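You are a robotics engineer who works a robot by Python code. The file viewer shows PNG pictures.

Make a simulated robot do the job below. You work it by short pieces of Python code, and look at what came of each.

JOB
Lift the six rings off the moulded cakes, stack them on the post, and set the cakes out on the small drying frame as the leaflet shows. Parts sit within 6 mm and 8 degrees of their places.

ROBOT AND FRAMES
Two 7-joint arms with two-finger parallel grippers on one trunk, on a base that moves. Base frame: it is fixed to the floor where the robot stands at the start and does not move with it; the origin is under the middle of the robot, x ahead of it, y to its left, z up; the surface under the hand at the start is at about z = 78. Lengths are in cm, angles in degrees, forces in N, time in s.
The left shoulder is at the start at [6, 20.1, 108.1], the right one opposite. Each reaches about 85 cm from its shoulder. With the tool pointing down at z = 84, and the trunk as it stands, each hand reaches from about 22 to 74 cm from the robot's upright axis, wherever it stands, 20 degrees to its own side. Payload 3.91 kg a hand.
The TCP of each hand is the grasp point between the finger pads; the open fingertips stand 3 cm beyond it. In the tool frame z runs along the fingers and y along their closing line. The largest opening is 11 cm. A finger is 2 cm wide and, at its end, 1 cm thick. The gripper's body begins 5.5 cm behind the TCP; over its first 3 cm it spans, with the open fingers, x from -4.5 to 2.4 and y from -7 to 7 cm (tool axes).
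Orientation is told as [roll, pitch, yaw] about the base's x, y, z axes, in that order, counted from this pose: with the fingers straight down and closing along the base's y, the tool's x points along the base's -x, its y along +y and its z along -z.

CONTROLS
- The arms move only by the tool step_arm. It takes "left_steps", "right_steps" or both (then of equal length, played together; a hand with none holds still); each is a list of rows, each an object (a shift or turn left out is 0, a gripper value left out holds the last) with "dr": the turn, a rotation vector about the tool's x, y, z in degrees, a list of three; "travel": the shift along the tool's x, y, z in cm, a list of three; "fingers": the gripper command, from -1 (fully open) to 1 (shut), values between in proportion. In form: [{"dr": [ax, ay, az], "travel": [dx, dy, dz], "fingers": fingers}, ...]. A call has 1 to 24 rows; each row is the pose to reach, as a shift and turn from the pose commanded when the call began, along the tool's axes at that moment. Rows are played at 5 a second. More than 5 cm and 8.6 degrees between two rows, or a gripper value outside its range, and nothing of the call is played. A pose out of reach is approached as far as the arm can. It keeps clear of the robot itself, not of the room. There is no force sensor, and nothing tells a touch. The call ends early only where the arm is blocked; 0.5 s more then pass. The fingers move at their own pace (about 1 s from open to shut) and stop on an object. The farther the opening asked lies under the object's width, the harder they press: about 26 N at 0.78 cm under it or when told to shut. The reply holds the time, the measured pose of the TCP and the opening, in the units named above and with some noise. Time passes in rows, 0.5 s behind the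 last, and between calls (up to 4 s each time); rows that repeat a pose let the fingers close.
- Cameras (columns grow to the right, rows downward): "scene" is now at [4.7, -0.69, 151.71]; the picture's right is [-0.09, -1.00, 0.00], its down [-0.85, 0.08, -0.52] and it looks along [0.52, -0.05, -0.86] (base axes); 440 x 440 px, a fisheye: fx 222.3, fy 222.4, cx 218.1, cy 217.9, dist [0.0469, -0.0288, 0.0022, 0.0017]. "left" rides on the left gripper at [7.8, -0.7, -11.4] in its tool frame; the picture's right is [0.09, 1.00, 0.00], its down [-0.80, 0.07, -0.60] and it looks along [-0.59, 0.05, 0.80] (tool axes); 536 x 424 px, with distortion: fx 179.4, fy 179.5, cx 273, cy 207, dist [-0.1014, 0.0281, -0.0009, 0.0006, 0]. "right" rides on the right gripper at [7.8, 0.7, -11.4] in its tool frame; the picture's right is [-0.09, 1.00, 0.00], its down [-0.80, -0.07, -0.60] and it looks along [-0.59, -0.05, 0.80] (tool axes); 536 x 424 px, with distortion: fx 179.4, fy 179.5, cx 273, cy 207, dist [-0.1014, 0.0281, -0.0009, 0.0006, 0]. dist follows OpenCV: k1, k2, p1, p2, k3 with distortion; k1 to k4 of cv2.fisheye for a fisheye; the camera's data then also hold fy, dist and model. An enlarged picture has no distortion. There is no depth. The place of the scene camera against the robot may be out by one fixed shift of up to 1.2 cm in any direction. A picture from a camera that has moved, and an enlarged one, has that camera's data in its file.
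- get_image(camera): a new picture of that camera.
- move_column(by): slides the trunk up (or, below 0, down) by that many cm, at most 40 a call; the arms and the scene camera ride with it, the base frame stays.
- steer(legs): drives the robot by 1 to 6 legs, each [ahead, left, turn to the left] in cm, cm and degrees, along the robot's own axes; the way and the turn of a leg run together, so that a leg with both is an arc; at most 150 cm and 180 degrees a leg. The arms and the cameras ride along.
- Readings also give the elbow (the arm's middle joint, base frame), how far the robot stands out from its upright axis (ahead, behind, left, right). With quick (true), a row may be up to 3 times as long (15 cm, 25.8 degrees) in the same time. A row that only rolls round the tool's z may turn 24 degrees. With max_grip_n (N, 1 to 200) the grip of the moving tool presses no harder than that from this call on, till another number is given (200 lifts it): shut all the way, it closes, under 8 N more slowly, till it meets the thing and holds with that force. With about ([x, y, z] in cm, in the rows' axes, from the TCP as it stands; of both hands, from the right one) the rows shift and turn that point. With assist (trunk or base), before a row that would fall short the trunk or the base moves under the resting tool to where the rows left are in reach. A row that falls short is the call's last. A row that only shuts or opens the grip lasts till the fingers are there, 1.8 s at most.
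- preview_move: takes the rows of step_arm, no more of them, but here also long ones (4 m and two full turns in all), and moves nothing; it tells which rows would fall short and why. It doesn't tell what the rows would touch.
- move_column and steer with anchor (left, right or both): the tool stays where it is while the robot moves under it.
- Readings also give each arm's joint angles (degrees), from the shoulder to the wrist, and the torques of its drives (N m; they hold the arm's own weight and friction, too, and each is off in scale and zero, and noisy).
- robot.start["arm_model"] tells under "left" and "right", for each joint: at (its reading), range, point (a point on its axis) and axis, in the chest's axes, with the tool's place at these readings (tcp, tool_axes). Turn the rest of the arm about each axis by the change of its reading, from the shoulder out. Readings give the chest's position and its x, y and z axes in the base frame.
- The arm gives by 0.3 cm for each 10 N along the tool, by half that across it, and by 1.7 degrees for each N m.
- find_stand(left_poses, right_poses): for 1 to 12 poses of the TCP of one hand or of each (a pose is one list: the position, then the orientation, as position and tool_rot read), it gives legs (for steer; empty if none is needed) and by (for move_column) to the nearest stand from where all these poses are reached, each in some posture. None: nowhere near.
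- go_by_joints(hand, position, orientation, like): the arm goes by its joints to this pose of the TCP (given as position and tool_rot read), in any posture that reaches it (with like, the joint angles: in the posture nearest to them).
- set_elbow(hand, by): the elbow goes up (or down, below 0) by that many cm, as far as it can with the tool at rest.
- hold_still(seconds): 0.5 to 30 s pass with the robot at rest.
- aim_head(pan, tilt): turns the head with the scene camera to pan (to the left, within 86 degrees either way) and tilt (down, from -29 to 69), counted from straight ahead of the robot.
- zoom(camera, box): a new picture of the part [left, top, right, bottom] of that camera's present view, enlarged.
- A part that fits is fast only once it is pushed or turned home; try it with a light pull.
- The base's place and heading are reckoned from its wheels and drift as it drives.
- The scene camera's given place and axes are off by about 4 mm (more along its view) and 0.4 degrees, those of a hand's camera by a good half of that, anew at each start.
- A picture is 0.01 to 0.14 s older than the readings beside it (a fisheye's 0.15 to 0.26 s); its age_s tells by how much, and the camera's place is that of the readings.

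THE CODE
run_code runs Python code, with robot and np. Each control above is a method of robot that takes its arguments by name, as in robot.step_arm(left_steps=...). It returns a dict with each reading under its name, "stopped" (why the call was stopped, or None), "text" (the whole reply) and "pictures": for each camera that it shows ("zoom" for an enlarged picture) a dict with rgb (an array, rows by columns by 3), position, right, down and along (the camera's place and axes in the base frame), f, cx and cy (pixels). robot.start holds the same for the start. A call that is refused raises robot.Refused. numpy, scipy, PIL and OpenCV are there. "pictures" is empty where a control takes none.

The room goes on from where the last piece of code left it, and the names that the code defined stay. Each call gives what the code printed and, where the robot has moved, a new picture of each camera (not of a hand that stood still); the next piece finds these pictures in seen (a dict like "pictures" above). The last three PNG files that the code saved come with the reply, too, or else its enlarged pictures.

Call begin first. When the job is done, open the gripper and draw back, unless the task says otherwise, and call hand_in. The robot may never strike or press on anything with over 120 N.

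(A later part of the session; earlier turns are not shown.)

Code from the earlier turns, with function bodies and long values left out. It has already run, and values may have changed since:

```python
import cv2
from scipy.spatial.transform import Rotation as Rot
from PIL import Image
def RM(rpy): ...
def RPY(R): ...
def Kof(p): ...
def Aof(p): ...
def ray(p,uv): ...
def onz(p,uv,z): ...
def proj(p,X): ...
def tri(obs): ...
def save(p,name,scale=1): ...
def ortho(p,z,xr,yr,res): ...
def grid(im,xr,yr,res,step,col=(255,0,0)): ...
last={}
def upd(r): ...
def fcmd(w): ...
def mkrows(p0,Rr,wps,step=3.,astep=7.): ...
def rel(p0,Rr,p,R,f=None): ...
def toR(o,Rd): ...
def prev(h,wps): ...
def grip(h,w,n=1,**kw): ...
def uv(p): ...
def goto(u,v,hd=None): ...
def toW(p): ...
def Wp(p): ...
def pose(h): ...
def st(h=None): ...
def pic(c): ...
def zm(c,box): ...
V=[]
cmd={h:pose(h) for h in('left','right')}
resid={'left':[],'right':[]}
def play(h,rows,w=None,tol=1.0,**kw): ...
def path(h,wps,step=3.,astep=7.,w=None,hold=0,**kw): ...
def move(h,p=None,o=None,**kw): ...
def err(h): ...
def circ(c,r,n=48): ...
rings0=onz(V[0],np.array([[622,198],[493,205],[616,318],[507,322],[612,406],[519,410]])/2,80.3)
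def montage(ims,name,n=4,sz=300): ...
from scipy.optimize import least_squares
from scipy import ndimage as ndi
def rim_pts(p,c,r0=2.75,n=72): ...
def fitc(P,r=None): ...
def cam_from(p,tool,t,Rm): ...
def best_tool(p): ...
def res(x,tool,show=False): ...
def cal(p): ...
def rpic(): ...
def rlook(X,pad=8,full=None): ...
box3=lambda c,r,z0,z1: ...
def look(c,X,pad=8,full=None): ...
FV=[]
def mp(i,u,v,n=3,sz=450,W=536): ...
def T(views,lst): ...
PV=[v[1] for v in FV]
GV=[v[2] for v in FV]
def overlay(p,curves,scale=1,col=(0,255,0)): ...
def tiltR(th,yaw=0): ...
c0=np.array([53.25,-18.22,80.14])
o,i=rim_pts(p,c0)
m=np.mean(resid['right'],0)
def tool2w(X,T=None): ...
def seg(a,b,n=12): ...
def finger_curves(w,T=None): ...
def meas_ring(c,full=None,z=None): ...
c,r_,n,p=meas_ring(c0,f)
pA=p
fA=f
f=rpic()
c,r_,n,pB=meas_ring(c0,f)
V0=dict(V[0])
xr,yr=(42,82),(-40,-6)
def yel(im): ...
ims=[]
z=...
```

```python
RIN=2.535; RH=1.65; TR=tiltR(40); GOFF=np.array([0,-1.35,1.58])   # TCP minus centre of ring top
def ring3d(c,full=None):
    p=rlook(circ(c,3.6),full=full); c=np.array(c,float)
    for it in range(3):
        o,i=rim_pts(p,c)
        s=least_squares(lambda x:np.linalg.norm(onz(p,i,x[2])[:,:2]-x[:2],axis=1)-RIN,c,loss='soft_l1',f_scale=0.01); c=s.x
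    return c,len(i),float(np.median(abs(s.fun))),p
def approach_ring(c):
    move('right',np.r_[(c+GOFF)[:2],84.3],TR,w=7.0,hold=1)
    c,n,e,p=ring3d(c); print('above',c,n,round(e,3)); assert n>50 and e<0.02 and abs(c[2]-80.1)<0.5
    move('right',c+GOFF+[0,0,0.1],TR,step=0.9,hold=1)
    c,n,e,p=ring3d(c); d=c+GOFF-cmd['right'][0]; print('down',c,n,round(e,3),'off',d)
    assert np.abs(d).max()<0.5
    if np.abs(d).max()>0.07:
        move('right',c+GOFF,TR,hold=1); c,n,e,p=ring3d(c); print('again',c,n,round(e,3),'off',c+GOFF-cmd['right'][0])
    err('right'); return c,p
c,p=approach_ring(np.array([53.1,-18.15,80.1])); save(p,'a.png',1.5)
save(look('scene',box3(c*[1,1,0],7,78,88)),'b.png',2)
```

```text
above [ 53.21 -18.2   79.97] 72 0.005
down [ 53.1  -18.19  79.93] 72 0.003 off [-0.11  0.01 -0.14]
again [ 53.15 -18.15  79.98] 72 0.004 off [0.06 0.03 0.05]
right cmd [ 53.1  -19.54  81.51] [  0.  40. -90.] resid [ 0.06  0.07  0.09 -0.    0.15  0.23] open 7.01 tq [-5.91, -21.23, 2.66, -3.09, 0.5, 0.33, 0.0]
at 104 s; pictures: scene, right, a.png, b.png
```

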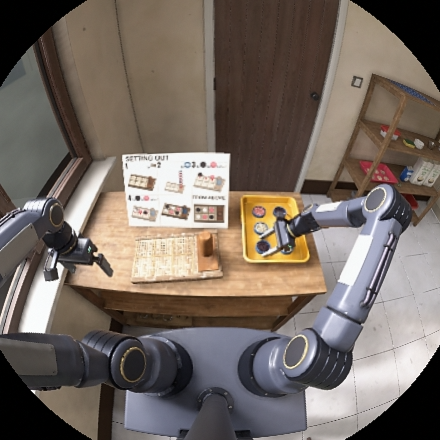

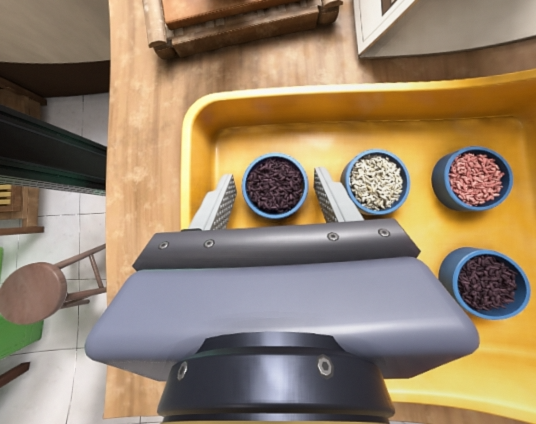

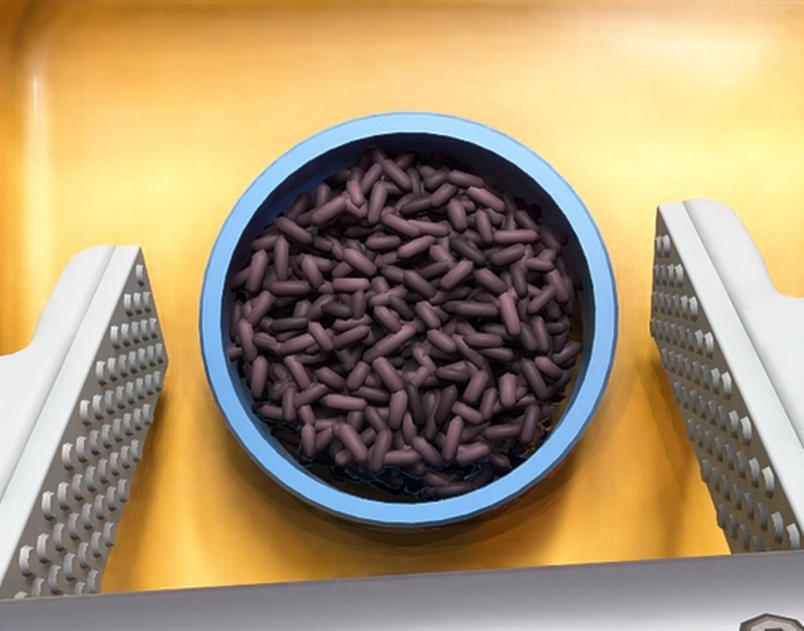

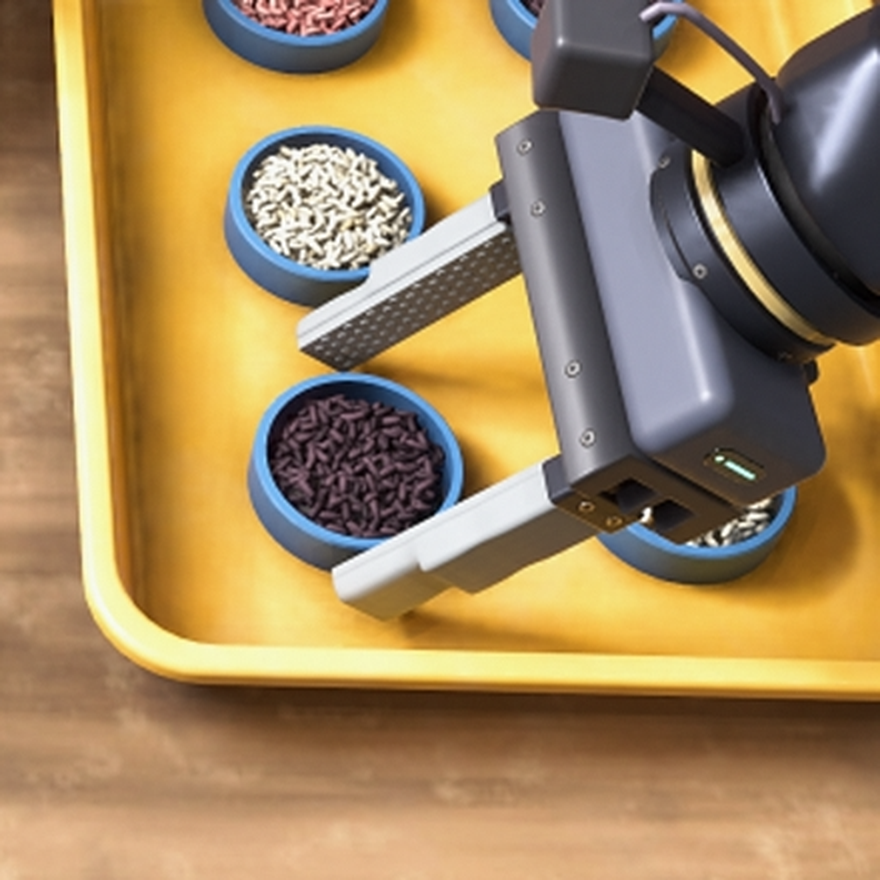

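```python
def close_to(N,w=0):
    grip('right',w,n=1,max_grip_n=N); upd(robot.hold_still(seconds=0.6)); print('opening',last['right_opening'])
close_to(6)
c1_,n,e,p1=ring3d(c); print('gripped',c1_,n,e,'rel',c1_-cmd['right'][0])
move('right',cmd['right'][0]+[0,0,3.0],step=0.3,hold=1); err('right')
c2_,n,e,p2=ring3d(c1_+[0,0,3]); print('lifted',c2_,n,e,'rel',c2_-cmd['right'][0])
montage([p1,p2,look('scene',box3(c*[1,1,0],5,78,86))],'a.png',3,536)
```

```text
opening 5.77
gripped [ 53.09 -18.15  80.02] 72 0.004213077109681329 rel [-0.    1.38 -1.49]
right cmd [ 53.1  -19.54  84.51] [  0.  40. -90.] resid [-0.06  0.01  0.07 -0.    0.15  0.33] open 5.77 tq [-5.41, -21.6, 2.62, -3.51, 0.55, 0.31, 0.0]
lifted [ 53.1  -18.14  83.01] 72 0.005496788188054769 rel [ 0.    1.39 -1.5 ]
at 109 s; pictures: scene, right, a.png
```

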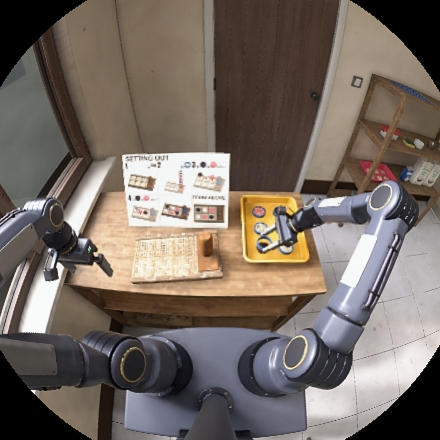

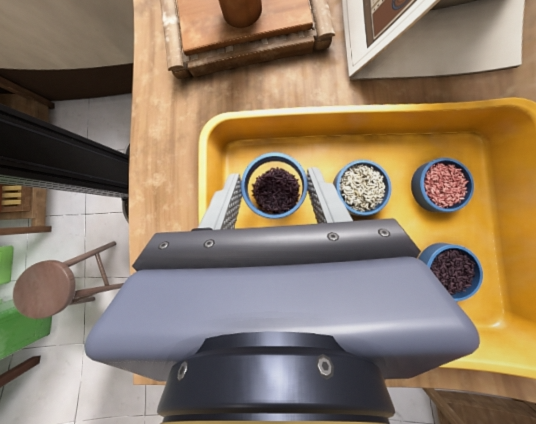

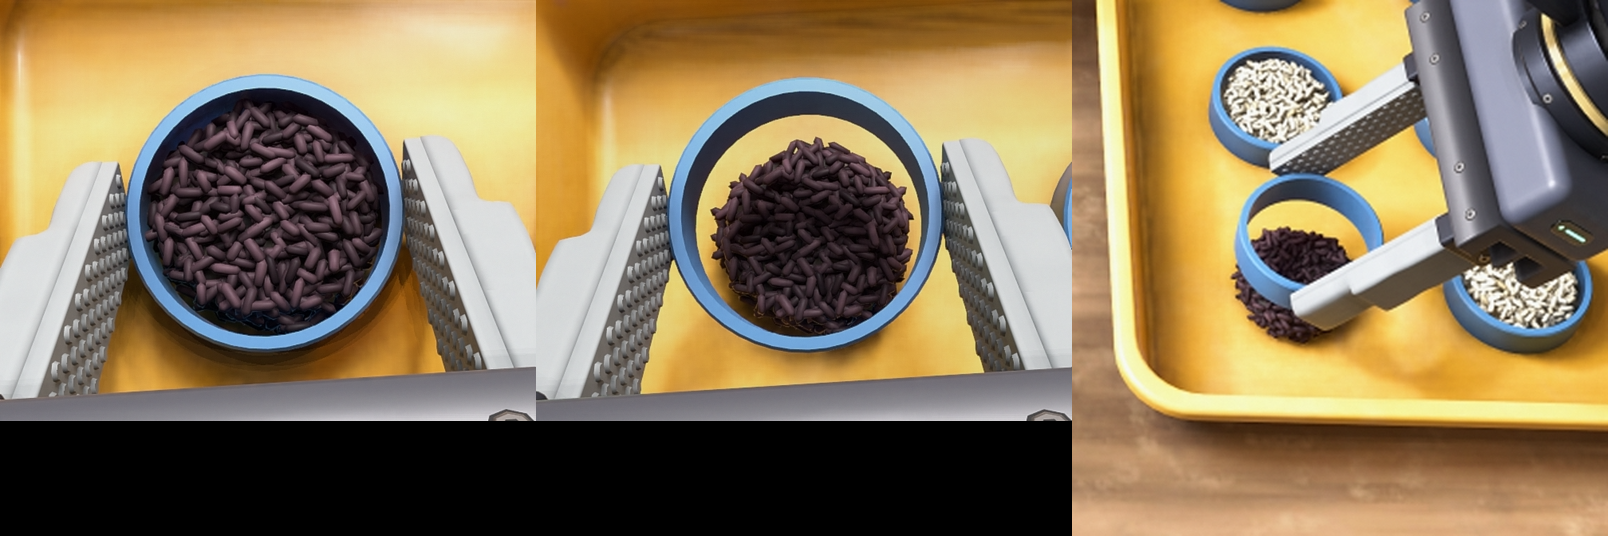

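```python
Image.fromarray(overlay(p2,[circ(c2_,2.89),circ(c2_,RIN),circ(c2_-[0,0,RH],RIN)],2,(255,0,0))).save('a.png')
rel_=c2_-cmd['right'][0]
post=np.array([50.75,3.3,91.0])
path('right',[(cmd['right'][0]*[1,1,0]+[0,0,96.5],None),(np.r_[post[:2]-rel_[:2],96.5],None),(np.r_[post[:2]-rel_[:2],95.2],None)],step=2.5,hold=1); err('right')
c3,n,e,p3=ring3d(cmd['right'][0]+rel_); print(c3,n,e,c3-cmd['right'][0])
Image.fromarray(overlay(p3,[circ(post,1.7),circ(post-[0,0,1.3],2.3)],2,(0,255,0))).save('b.png')
save(look('scene',box3(post*[1,1,0],6,80,96)),'c.png',1.5)
```

```text
right cmd [50.75  1.91 95.2 ] [  0.  40. -90.] resid [-0.02  0.06  0.08 -0.1   0.15  0.23] open 5.77 tq [-5.29, -18.88, 2.93, -4.92, 0.5, 0.05, 0.02]
[50.75  3.3  93.7 ] 72 0.004893816628505077 [ 0.    1.39 -1.5 ]
at 112 s; pictures: scene, right, a.png, b.png, c.png
```

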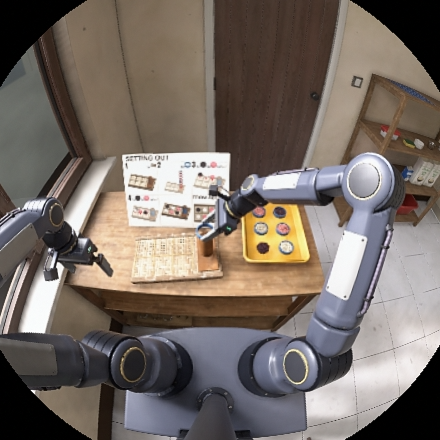

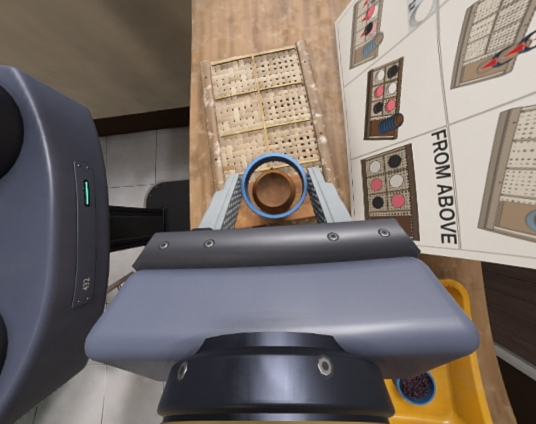

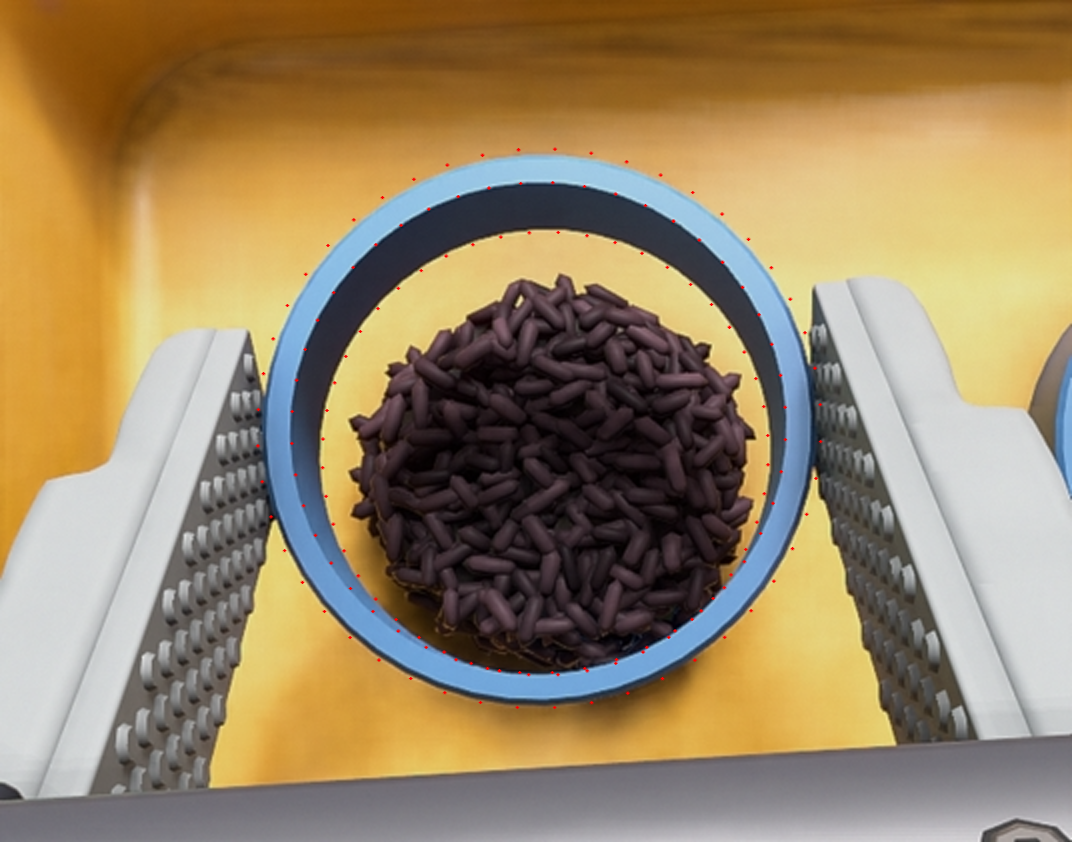

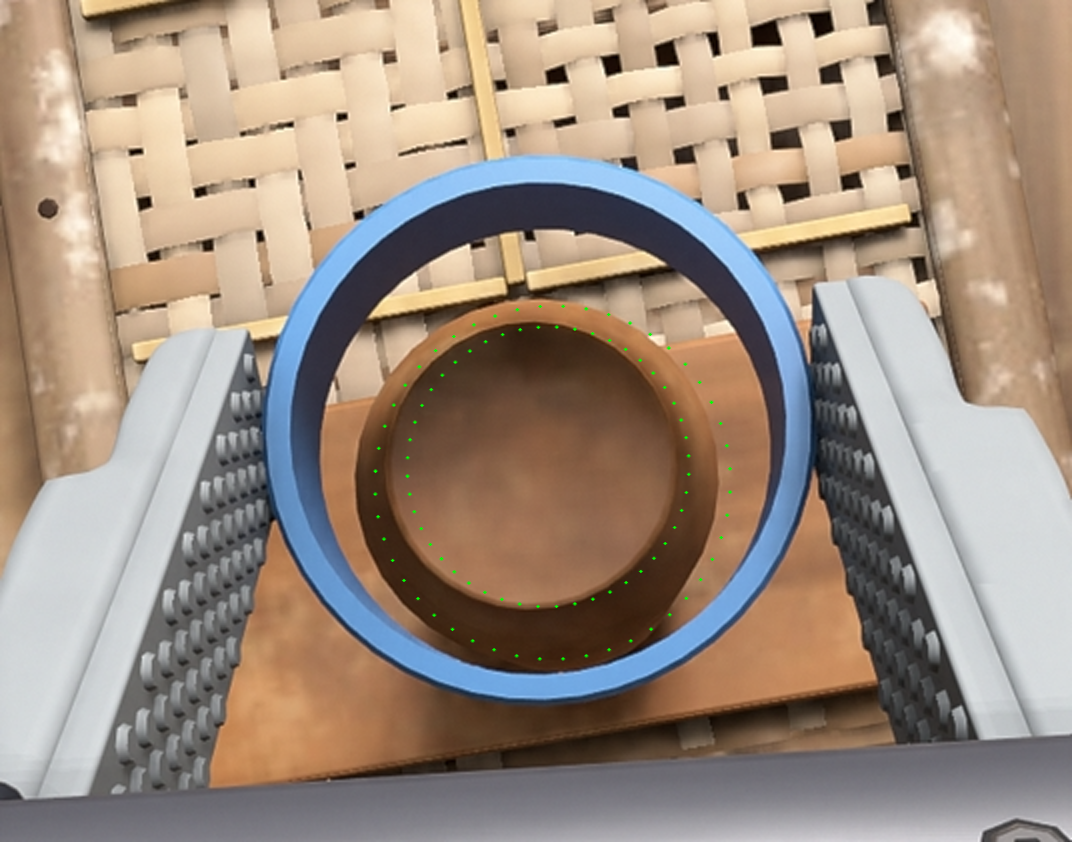

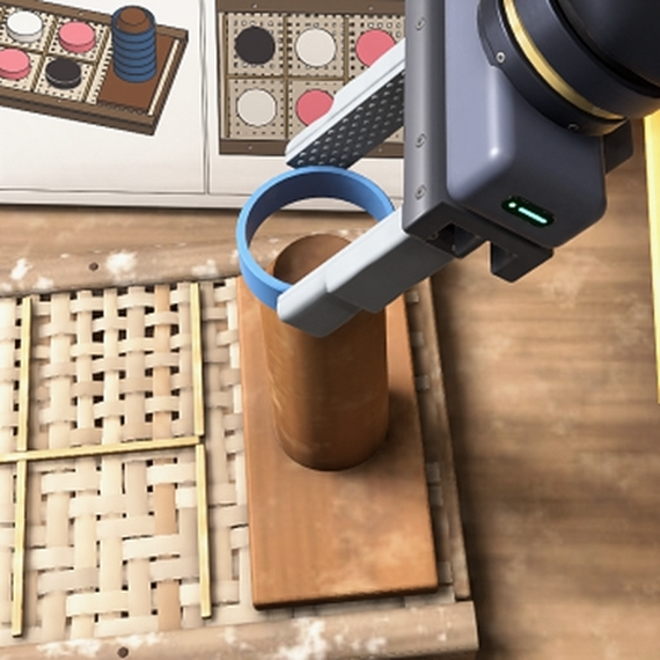

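```python
RIN=2.56; RH=1.57; GOFF=np.array([0,-1.35,1.68])
def edge_circle(p,c,r,win=0.35,n=90,excl=None):
    im=np.log(ndi.gaussian_filter(p['rgb'].astype(np.float32),(1,1,0))+15); H,W=im.shape[:2]
    rs=np.linspace(r-win,r+win,71); pts=[]
    for a in np.linspace(0,2*np.pi,n,endpoint=False):
        u=proj(p,np.array(c)+np.c_[rs*np.cos(a),rs*np.sin(a),0*rs])
        if u.min()<2 or u[:,0].max()>W-3 or u[:,1].max()>H-3: continue
        pr=np.stack([ndi.map_coordinates(im[...,k],[u[:,1],u[:,0]],order=1) for k in range(3)],1)
        g=np.linalg.norm(np.gradient(ndi.gaussian_filter1d(pr,1,axis=0),axis=0),axis=1); g[pr[:,2]>pr[:,0]]=0
        k=int(np.argmax(g))
        if 0<k<70 and g[k]>0.01: pts.append(u[k])
    return np.array(pts)
def post_fit(c,p=None,r=1.73,fixz=False):
    p=p or rlook(circ(c,3.0)); c=np.array(c,float)
    for win in(0.3,0.15,0.1):
        e=edge_circle(p,c,r,win)
        s=least_squares(lambda x:np.r_[np.linalg.norm(onz(p,e,x[2])[:,:2]-x[:2],axis=1)-r,(x[2]-c[2])*(10 if fixz else 0)],c,loss='cauchy',f_scale=0.03); c=s.x
    return c,len(e),float(np.median(abs(s.fun))),p
c3,n,e,p3=ring3d(cmd['right'][0]+rel_); rel_=c3-cmd['right'][0]; print('rel',rel_)
pt,n,e,_=post_fit([50.57,3.3,91],p3); print(pt,n,e)
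e_=edge_circle(p3,pt-[0,0,1.3],2.35,0.15); print(fitc(onz(p3,e_,pt[2]-1.3)))
move('right',np.r_[pt[:2]-rel_[:2],93.2],step=0.7,hold=1); err('right')
c4,n,e,p4=ring3d(cmd['right'][0]+rel_); pt2,n2,e2,_=post_fit(pt,p4); print('ring',c4,n,e,'post',pt2,n2,e2)
Image.fromarray(overlay(p4,[circ(pt2,1.73),circ(c4,RIN)],2,(0,255,0))).save('b.png')
```

```text
rel [-0.    1.42 -1.65]
[50.55  3.3  91.14] 89 0.005565049395004684
(array([50.56,  3.3 ,  2.35]), np.float64(0.03505280880869144))
right cmd [50.56  1.88 93.2 ] [  0.  40. -90.] resid [ 0.01  0.05  0.13 -0.    0.15  0.33] open 5.77 tq [-5.25, -19.35, 2.68, -4.49, 0.42, 0.18, 0.03]
ring [50.55  3.29 91.57] 72 0.00025161407866214347 post [50.59  3.28 91.17] 90 0.003146265539300419
at 113 s; pictures: scene, right, b.png
```

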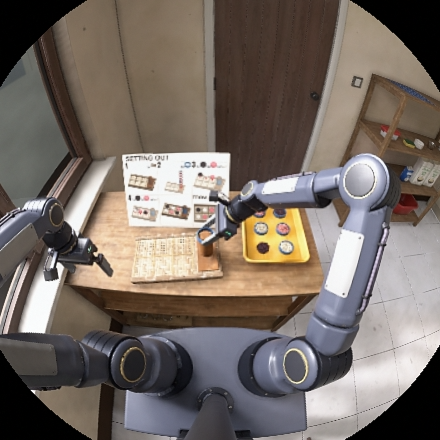

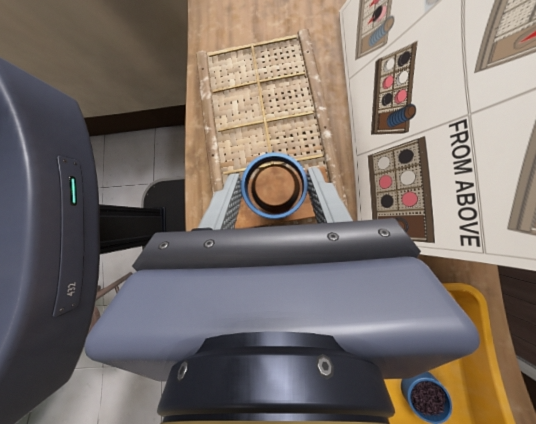

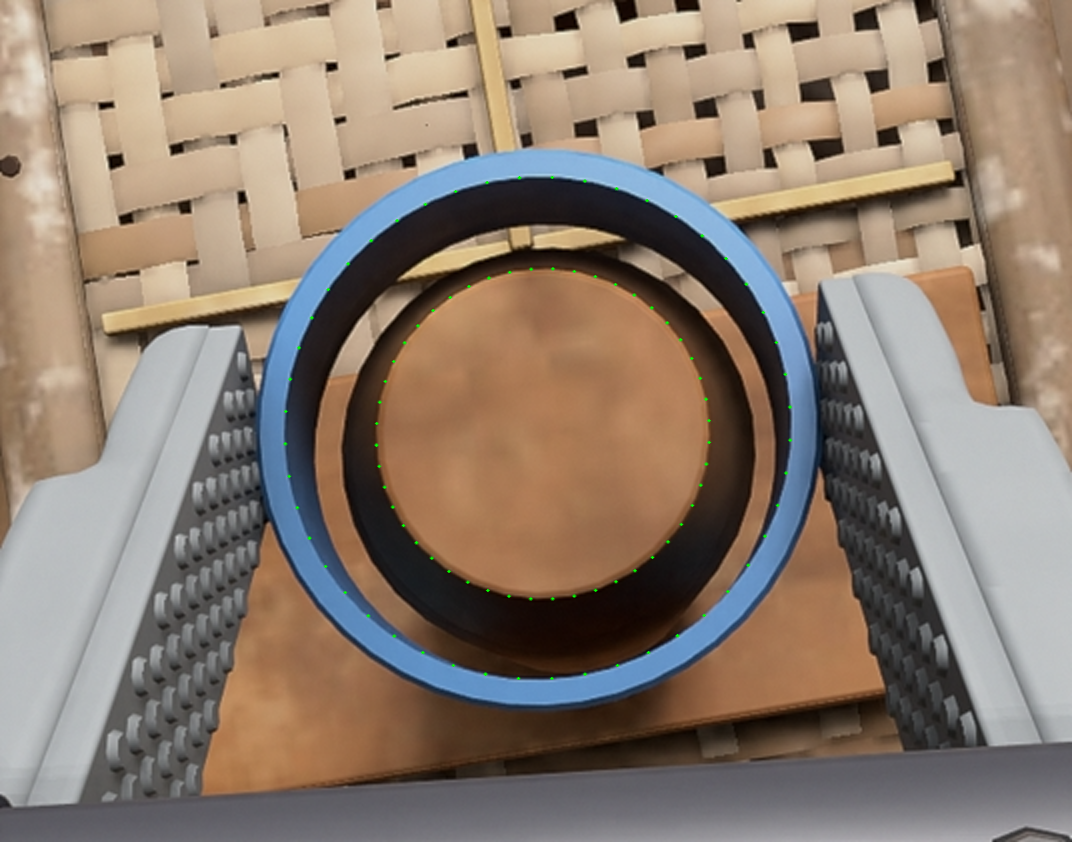

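```python
def sweep(pa,pb,xr,yr,zs,res=0.05):
    out=[]
    for z in zs:
        A=[cv2.cvtColor(ortho(q,z,xr,yr,res),cv2.COLOR_RGB2GRAY).astype(np.float32) for q in(pa,pb)]
        A=[ndi.gaussian_filter(a,1)-ndi.gaussian_filter(a,8) for a in A]
        out.append(np.corrcoef(A[0].ravel(),A[1].ravel())[0,1])
    k=int(np.argmax(out)); return round(zs[k],2),round(out[k],2)
zs_=np.arange(79,82,0.05)
for a,b in((2,3),(2,4),(3,5),(2,5),(3,4),(4,5)):
    print(a,b,'plate',sweep(PV[a],PV[b],(44.5,47.5),(0,5),zs_),'mat',sweep(GV[a],GV[b],(43,48),(10,21),zs_),sweep(GV[a],GV[b],(51,56),(17,22),zs_))
move('right',np.r_[pt2[:2]-rel_[:2],88.5],step=0.6,hold=1); err('right')
p5=rlook(circ(cmd['right'][0]+rel_,4.5)); save(p5,'a.png',1.5); save(look('scene',box3(post*[1,1,0],6,80,93)),'c.png',1.5)
print(post_fit(pt2,p5)[:3])
```

```text
2 3 plate (np.float64(80.3), np.float64(0.85)) mat (np.float64(79.6), np.float64(0.45)) (np.float64(79.35), np.float64(0.7))
2 4 plate (np.float64(80.6), np.float64(0.38)) mat (np.float64(79.6), np.float64(0.67)) (np.float64(79.5), np.float64(0.97))
3 5 plate (np.float64(81.95), np.float64(0.2)) mat (np.float64(79.7), np.float64(0.69)) (np.float64(79.5), np.float64(0.74))
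2 5 plate (np.float64(80.35), np.float64(0.19)) mat (np.float64(79.45), np.float64(0.95)) (np.float64(79.3), np.float64(0.81))
3 4 plate (np.float64(81.45), np.float64(0.67)) mat (np.float64(79.95), np.float64(0.82)) (np.float64(79.95), np.float64(0.88))
4 5 plate (np.float64(80.9), np.float64(0.23)) mat (np.float64(79.7), np.float64(0.73)) (np.float64(79.55), np.float64(0.76))
right cmd [50.6   1.87 88.5 ] [  0.  40. -90.] resid [-0.17 -0.03  0.17 -0.    0.15  0.33] open 5.77 tq [-5.74, -19.3, 3.23, -3.64, 0.43, 0.05, 0.02]
(array([50.64,  3.31, 91.37]), 86, 0.015516177587763913)
at 115 s; pictures: scene, right, a.png, c.png
```

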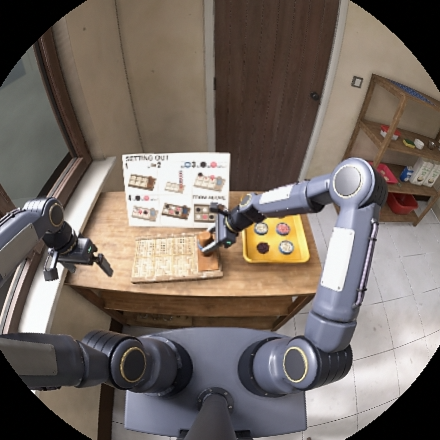

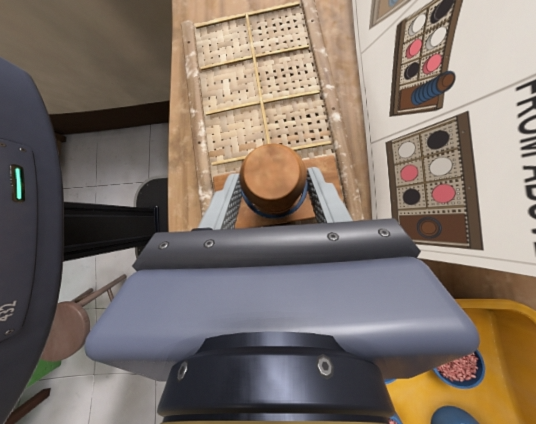

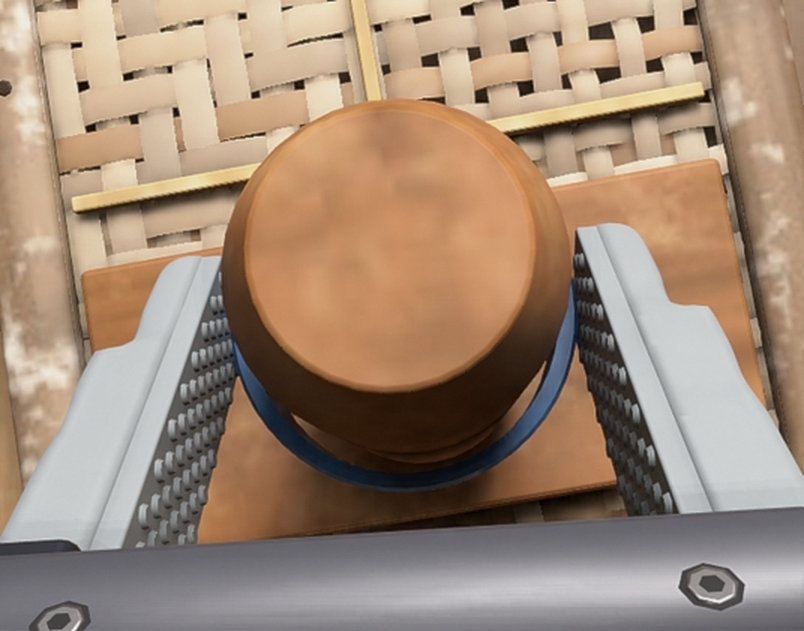

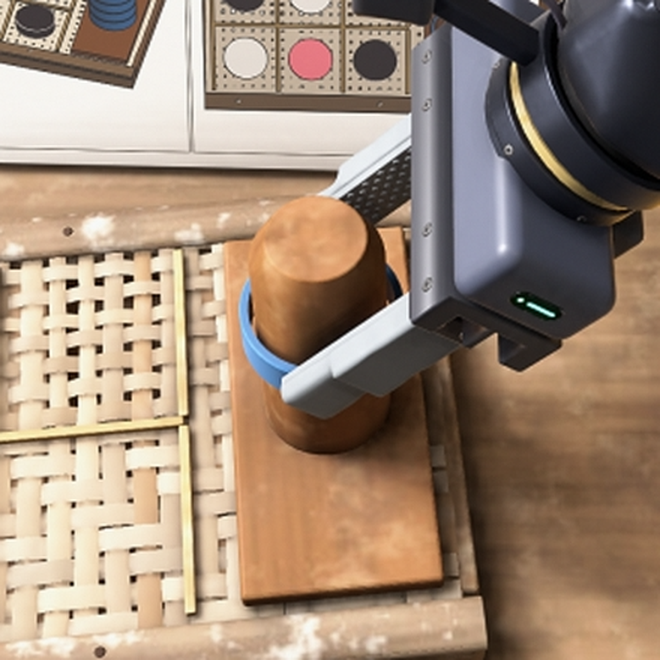

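```python
PXY=np.array([50.6,3.3])
move('right',np.r_[PXY-rel_[:2],85.5],step=0.6,hold=1); err('right')
a=rlook(circ(cmd['right'][0]+rel_,5)); 
move('right',np.r_[PXY-rel_[:2],83.75],step=0.4,hold=1); err('right')
b=rlook(circ(cmd['right'][0]+rel_,5)); s1=look('scene',box3(post*[1,1,0],4,80,88))
grip('right',6.8,n=3); print(last['right_opening'])
s2=look('scene',box3(post*[1,1,0],4,80,88)); b2=rlook(circ(cmd['right'][0]+rel_,5))
path('right',[(cmd['right'][0]+[0,-2,3],None),(cmd['right'][0]+[0,-7,9],None)],step=1.5,hold=1); err('right')
s3=look('scene',box3(post*[1,1,0],4,80,88)); b3=rlook(box3(post*[1,1,0],4,80,91))
montage([a,b,s1,b2,s2,s3,b3],'a.png',4,420)
```

```text
right cmd [50.6   1.88 85.5 ] [  0.  40. -90.] resid [-0.    0.08  0.12 -0.    0.15  0.33] open 5.77 tq [-6.03, -19.48, 3.05, -3.89, 0.28, 0.27, 0.05]
right cmd [50.6   1.88 83.75] [  0.  40. -90.] resid [ 0.1   0.08  0.19 -0.    0.15  0.33] open 5.78 tq [-6.02, -18.71, 2.46, -3.38, 0.17, 0.15, 0.08]
6.77
right cmd [50.6  -5.12 92.75] [  0.  40. -90.] resid [ 0.11  0.14  0.03 -0.    0.15  0.23] open 6.77 tq [-6.06, -18.65, 2.76, -4.61, 0.44, 0.23, 0.1]
at 122 s; pictures: scene, right, a.png
```

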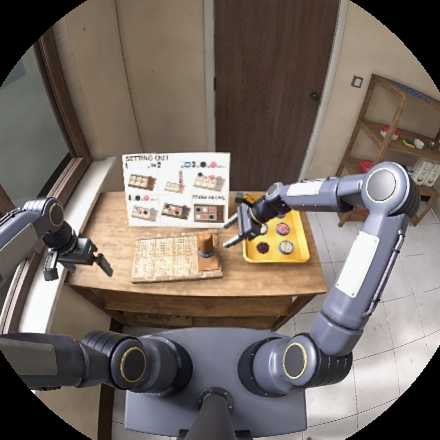

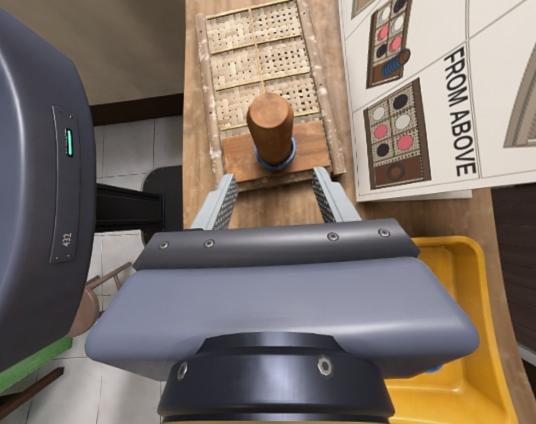

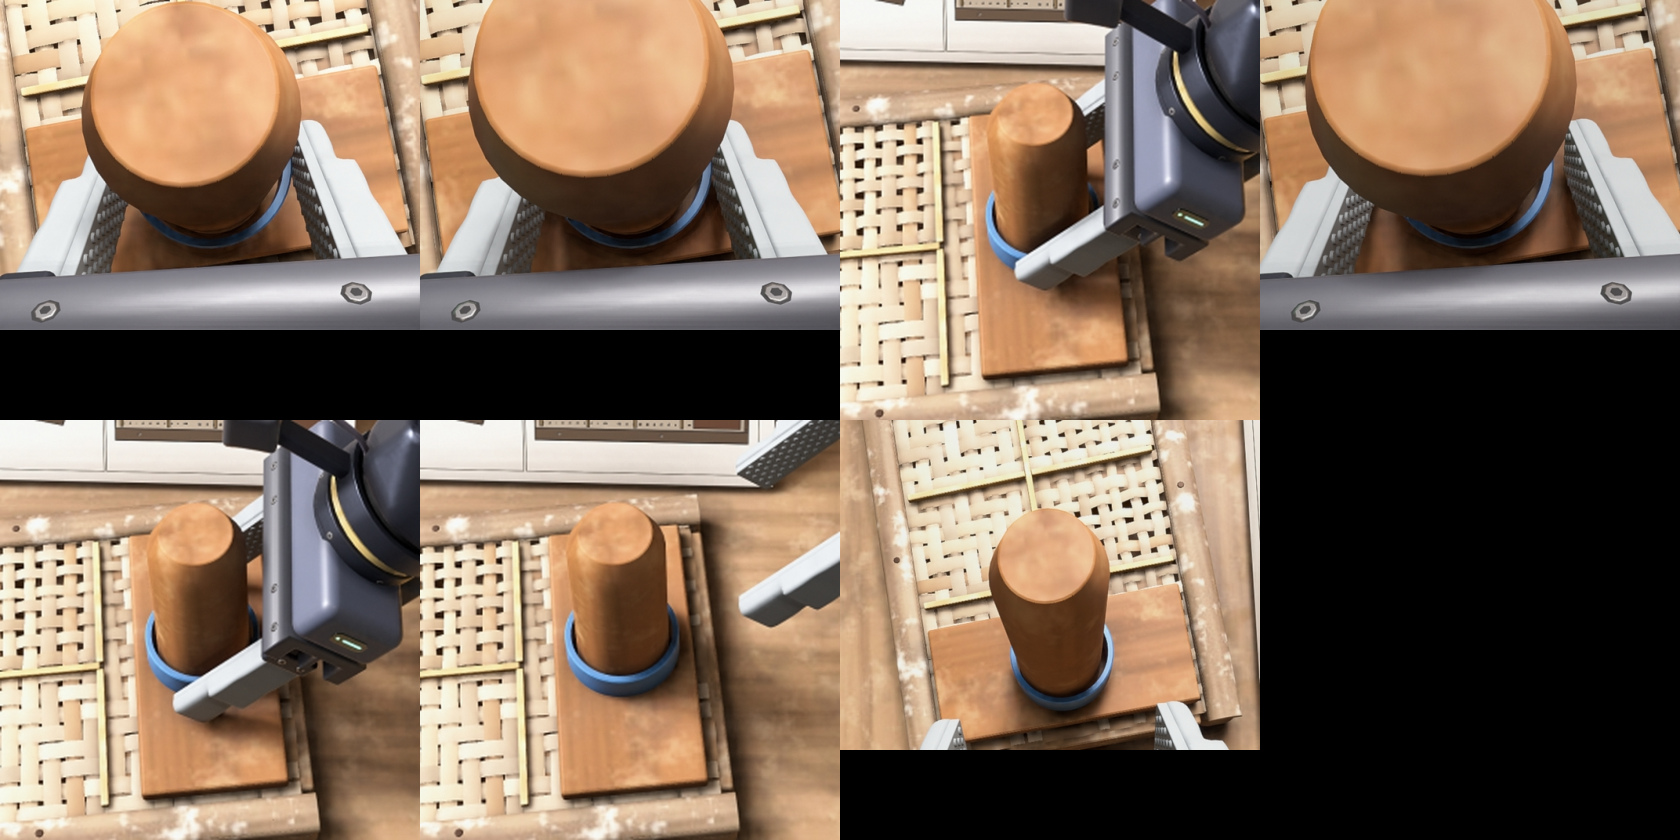

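```python
def stack_top(p,c):
    c=np.array(c,float)
    for it in range(3):
        o,i=rim_pts(p,c)
        s=least_squares(lambda x:np.linalg.norm(onz(p,o,x[2])[:,:2]-x[:2],axis=1)-2.87,c,loss='cauchy',f_scale=0.03); c=s.x
    return c,len(o),float(np.median(abs(s.fun)))
print('stack',stack_top(b3,[50.65,3.3,82.0]))
def pick_ring(c):
    c=np.array(c,float); q=cmd['right'][0]
    path('right',[(np.r_[min(q[0],54),-14,92],TR),(np.r_[(c+GOFF)[:2],89],TR)],w=7.0)
    c,p=approach_ring(c)
    close_to(6); assert 5.6<last['right_opening']<5.9
    move('right',cmd['right'][0]+[0,0,3.0],step=0.3,hold=1)
    c2,n,e,p2=ring3d(cmd['right'][0]+[0,1.4,-1.66]); rel=c2-cmd['right'][0]; print('held',rel,n,round(e,3))
    return rel,p2,look('scene',box3(c*[1,1,0],5,78,86))
def over_post(rel):
    q=cmd['right'][0]
    path('right',[(np.r_[q[:2],90],None),(np.r_[53,-14,96.5],None),(np.r_[PXY-rel[:2],96.5],None),(np.r_[PXY-rel[:2],94.9],None)],step=2.5,hold=1)
    c3,n,e,p3=ring3d(cmd['right'][0]+rel); rel=c3-cmd['right'][0]
    pt,n2,e2,_=post_fit(np.r_[PXY,91.14],p3,fixz=True); print('rel',rel,n,round(e,3),'post',pt,n2,round(e2,3))
    assert n>55 and e<0.02 and e2<0.03 and np.linalg.norm(pt[:2]-PXY)<0.5
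    move('right',np.r_[pt[:2]-rel[:2],93.2],step=0.7,hold=1)
    c4,n,e,p4=ring3d(cmd['right'][0]+rel); pt2,n2,e2,_=post_fit(pt,p4,fixz=True); print('ring',c4,'post',pt2,round(e2,3),'diff',(pt2-c4)[:2])
    return c4-cmd['right'][0],pt2,p4
RC=rings0+[0.4,-0.15,0]; RC[:,2]=79.85; print(RC)
def approach_ring(c):
    move('right',np.r_[(c+GOFF)[:2],84.3],TR,w=7.0,hold=1)
    c,n,e,p=ring3d(c); print('above',c,n,round(e,3)); assert n>50 and e<0.02 and abs(c[2]-79.85)<0.5
    move('right',c+GOFF+[0,0,0.05],TR,step=0.9,hold=1)
    c,n,e,p=ring3d(c); d=c+GOFF-cmd['right'][0]; print('down',c,n,round(e,3),'off',d)
    assert np.abs(d).max()<0.5
    if np.abs(d).max()>0.09:
        move('right',cmd['right'][0]+0.8*d,TR,hold=1); c,n,e,p=ring3d(c); print('again',c,n,round(e,3),'off',c+GOFF-cmd['right'][0])
    return c,p
rel_,a,b=pick_ring(RC[2]); montage([a,b],'a.png',2,500)
```

```text
stack (array([50.72,  3.26, 82.27]), 22, 0.009231116822961738)
[[ 53.16 -18.17  79.85]
 [ 52.83 -27.14  79.85]
 [ 61.95 -18.47  79.85]
 [ 61.53 -27.42  79.85]
 [ 70.79 -18.64  79.85]
 [ 70.47 -27.6   79.85]]
above [ 62.14 -18.45  79.86] 72 0.0
down [ 62.21 -18.43  79.86] 72 0.0 off [ 0.07  0.02 -0.05]
opening 5.76
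held [-0.01  1.39 -1.77] 72 0.005
at 131 s; pictures: scene, right, a.png
```

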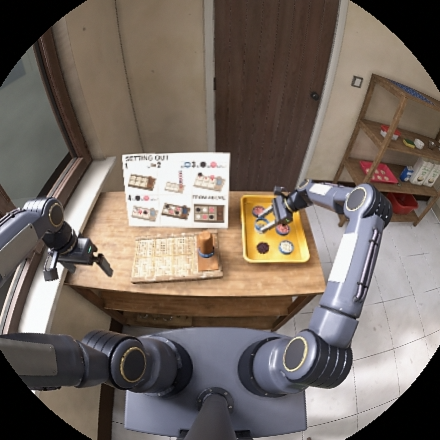

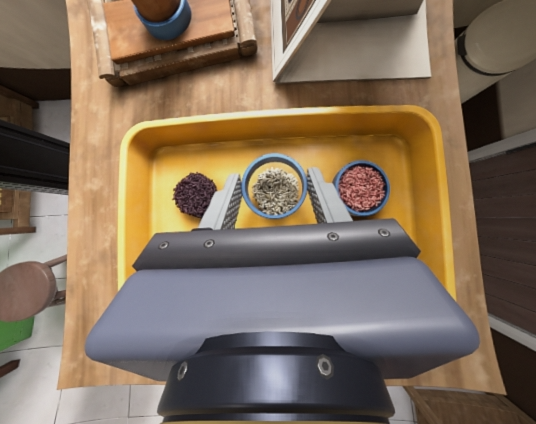

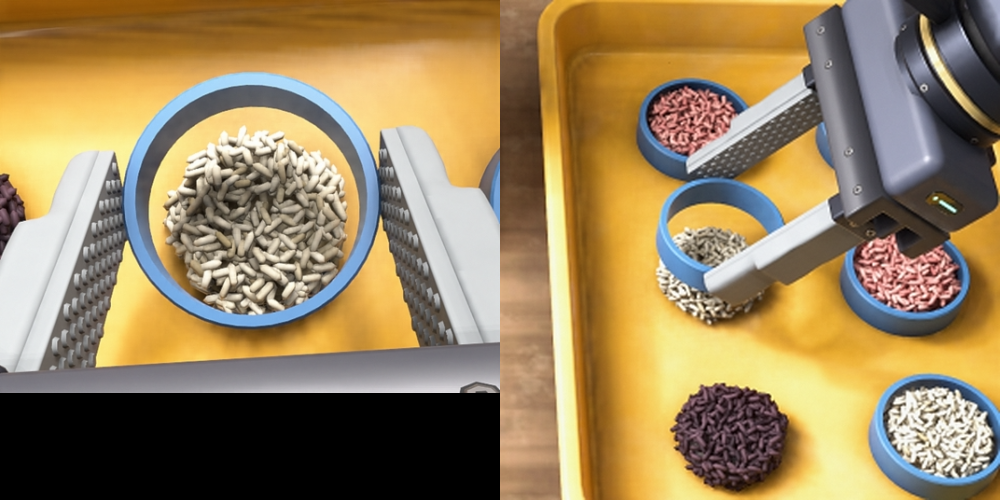

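```python
def lower_ring(rel,pt,ztop):
    assert np.linalg.norm((pt-rel-cmd['right'][0])[:2])<0.3
    xy=pt[:2]-rel[:2]-[0.04,0]; zt=ztop-rel[2]
    rows=mkrows(*cmd['right'],[(np.r_[xy,92.6],TR),(np.r_[xy,zt+1.0],TR)],step=0.6)+mkrows(np.r_[xy,zt+1.0],TR,[(np.r_[xy,zt],TR)],step=0.3)
    play('right',rows+rows[-1:]); err('right')
    s1=look('scene',box3(post*[1,1,0],4,80,91))
    grip('right',6.8,n=3); print('open',last['right_opening'])
    s2=look('scene',box3(post*[1,1,0],4,80,91))
    q=cmd['right'][0]; path('right',[(q+[0,-2,3],None),(np.r_[q[0],q[1]-7,max(q[2]+6,93)],None)],step=1.5,hold=1)
    s3=look('scene',box3(post*[1,1,0],4,80,91)); b3=rlook(box3(post*[1,1,0],4,80,91))
    print('stack',stack_top(b3,np.r_[PXY,ztop]))
    return [s1,s2,s3,b3]
rel_,pt,p4=over_post(rel_)
ims=lower_ring(rel_,pt,83.7); montage([p4]+ims,'a.png',3,500)
```

```text
rel [-0.01  1.4  -1.79] 72 0.008 post [50.56  3.44 91.14] 89 0.006
ring [50.56  3.43 91.43] post [50.5   3.35 91.14] 0.016 diff [-0.06 -0.08]
right cmd [50.47  1.96 85.47] [  0.  40. -90.] resid [ 0.17  0.04  0.31  0.1  -0.08  0.34] open 5.76 tq [-5.64, -16.37, 2.48, -2.98, 0.19, 0.02, 0.0]
open 6.73
stack (array([50.67,  3.39, 83.81]), 21, 0.009791767757719505)
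at 143 s; pictures: scene, right, a.png
```

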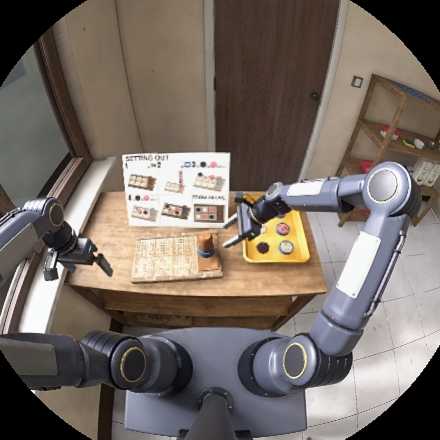

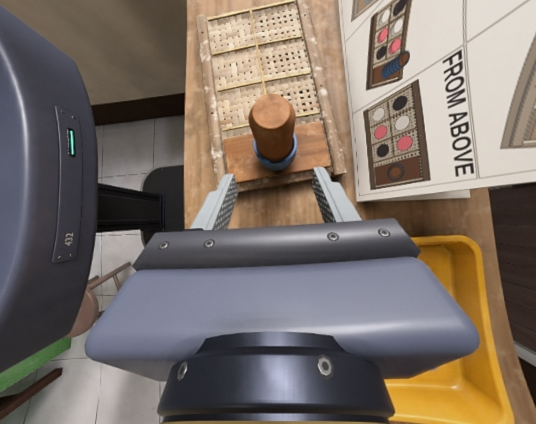

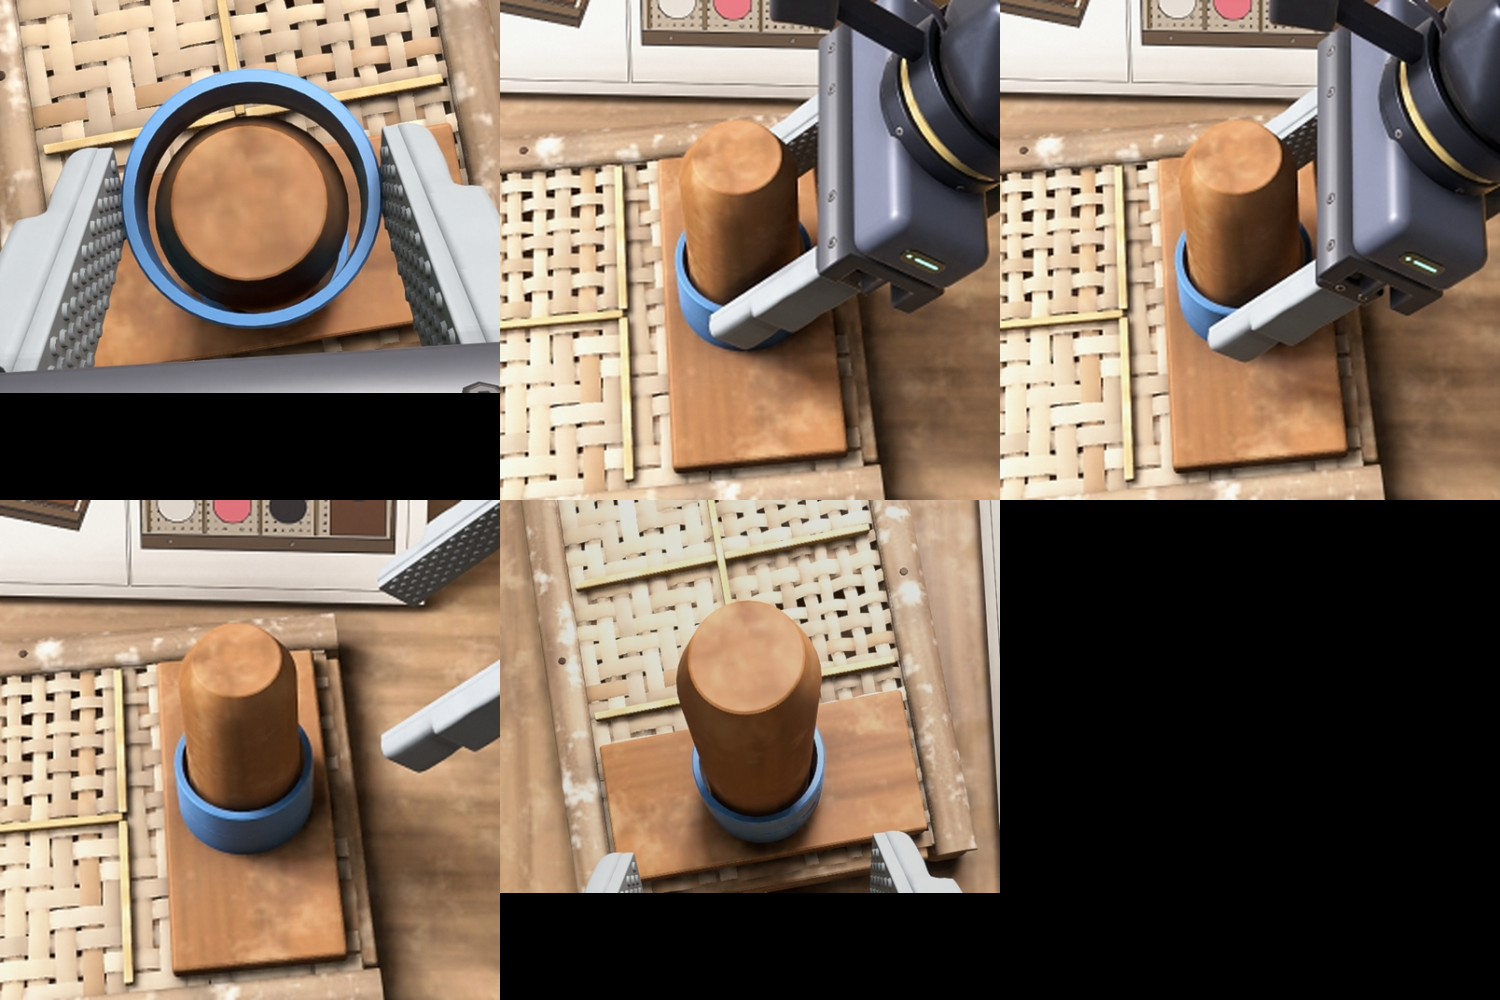

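```python
rel_,a,b=pick_ring(RC[4]+[0.2,0,0]); assert np.linalg.norm(rel_-[0,1.4,-1.7])<0.3
rel_,pt,p4=over_post(rel_)
ims=lower_ring(rel_,pt,85.45); montage([a,b,p4,ims[0],ims[2],ims[3]],'a.png',3,450)
```

```text
above [ 71.1  -18.77  79.82] 72 0.0
down [ 71.16 -18.79  79.81] 72 0.0 off [ 0.06 -0.02 -0.06]
opening 5.77
held [-0.01  1.35 -1.81] 72 0.005
rel [-0.    1.36 -1.82] 72 0.009 post [50.52  3.16 91.14] 90 0.015
ring [50.51  3.15 91.4 ] post [50.53  3.15 91.14] 0.008 diff [ 0.02 -0.  ]
right cmd [50.5   1.8  87.25] [  0.  40. -90.] resid [ 0.02  0.09 -0.04  0.    0.15  0.13] open 5.77 tq [-6.59, -19.13, 2.96, -4.04, 0.33, 0.15, 0.09]
open 6.76
stack (array([50.49,  3.06, 85.38]), 23, 0.008840038079976686)
at 165 s; pictures: scene, a.png
```

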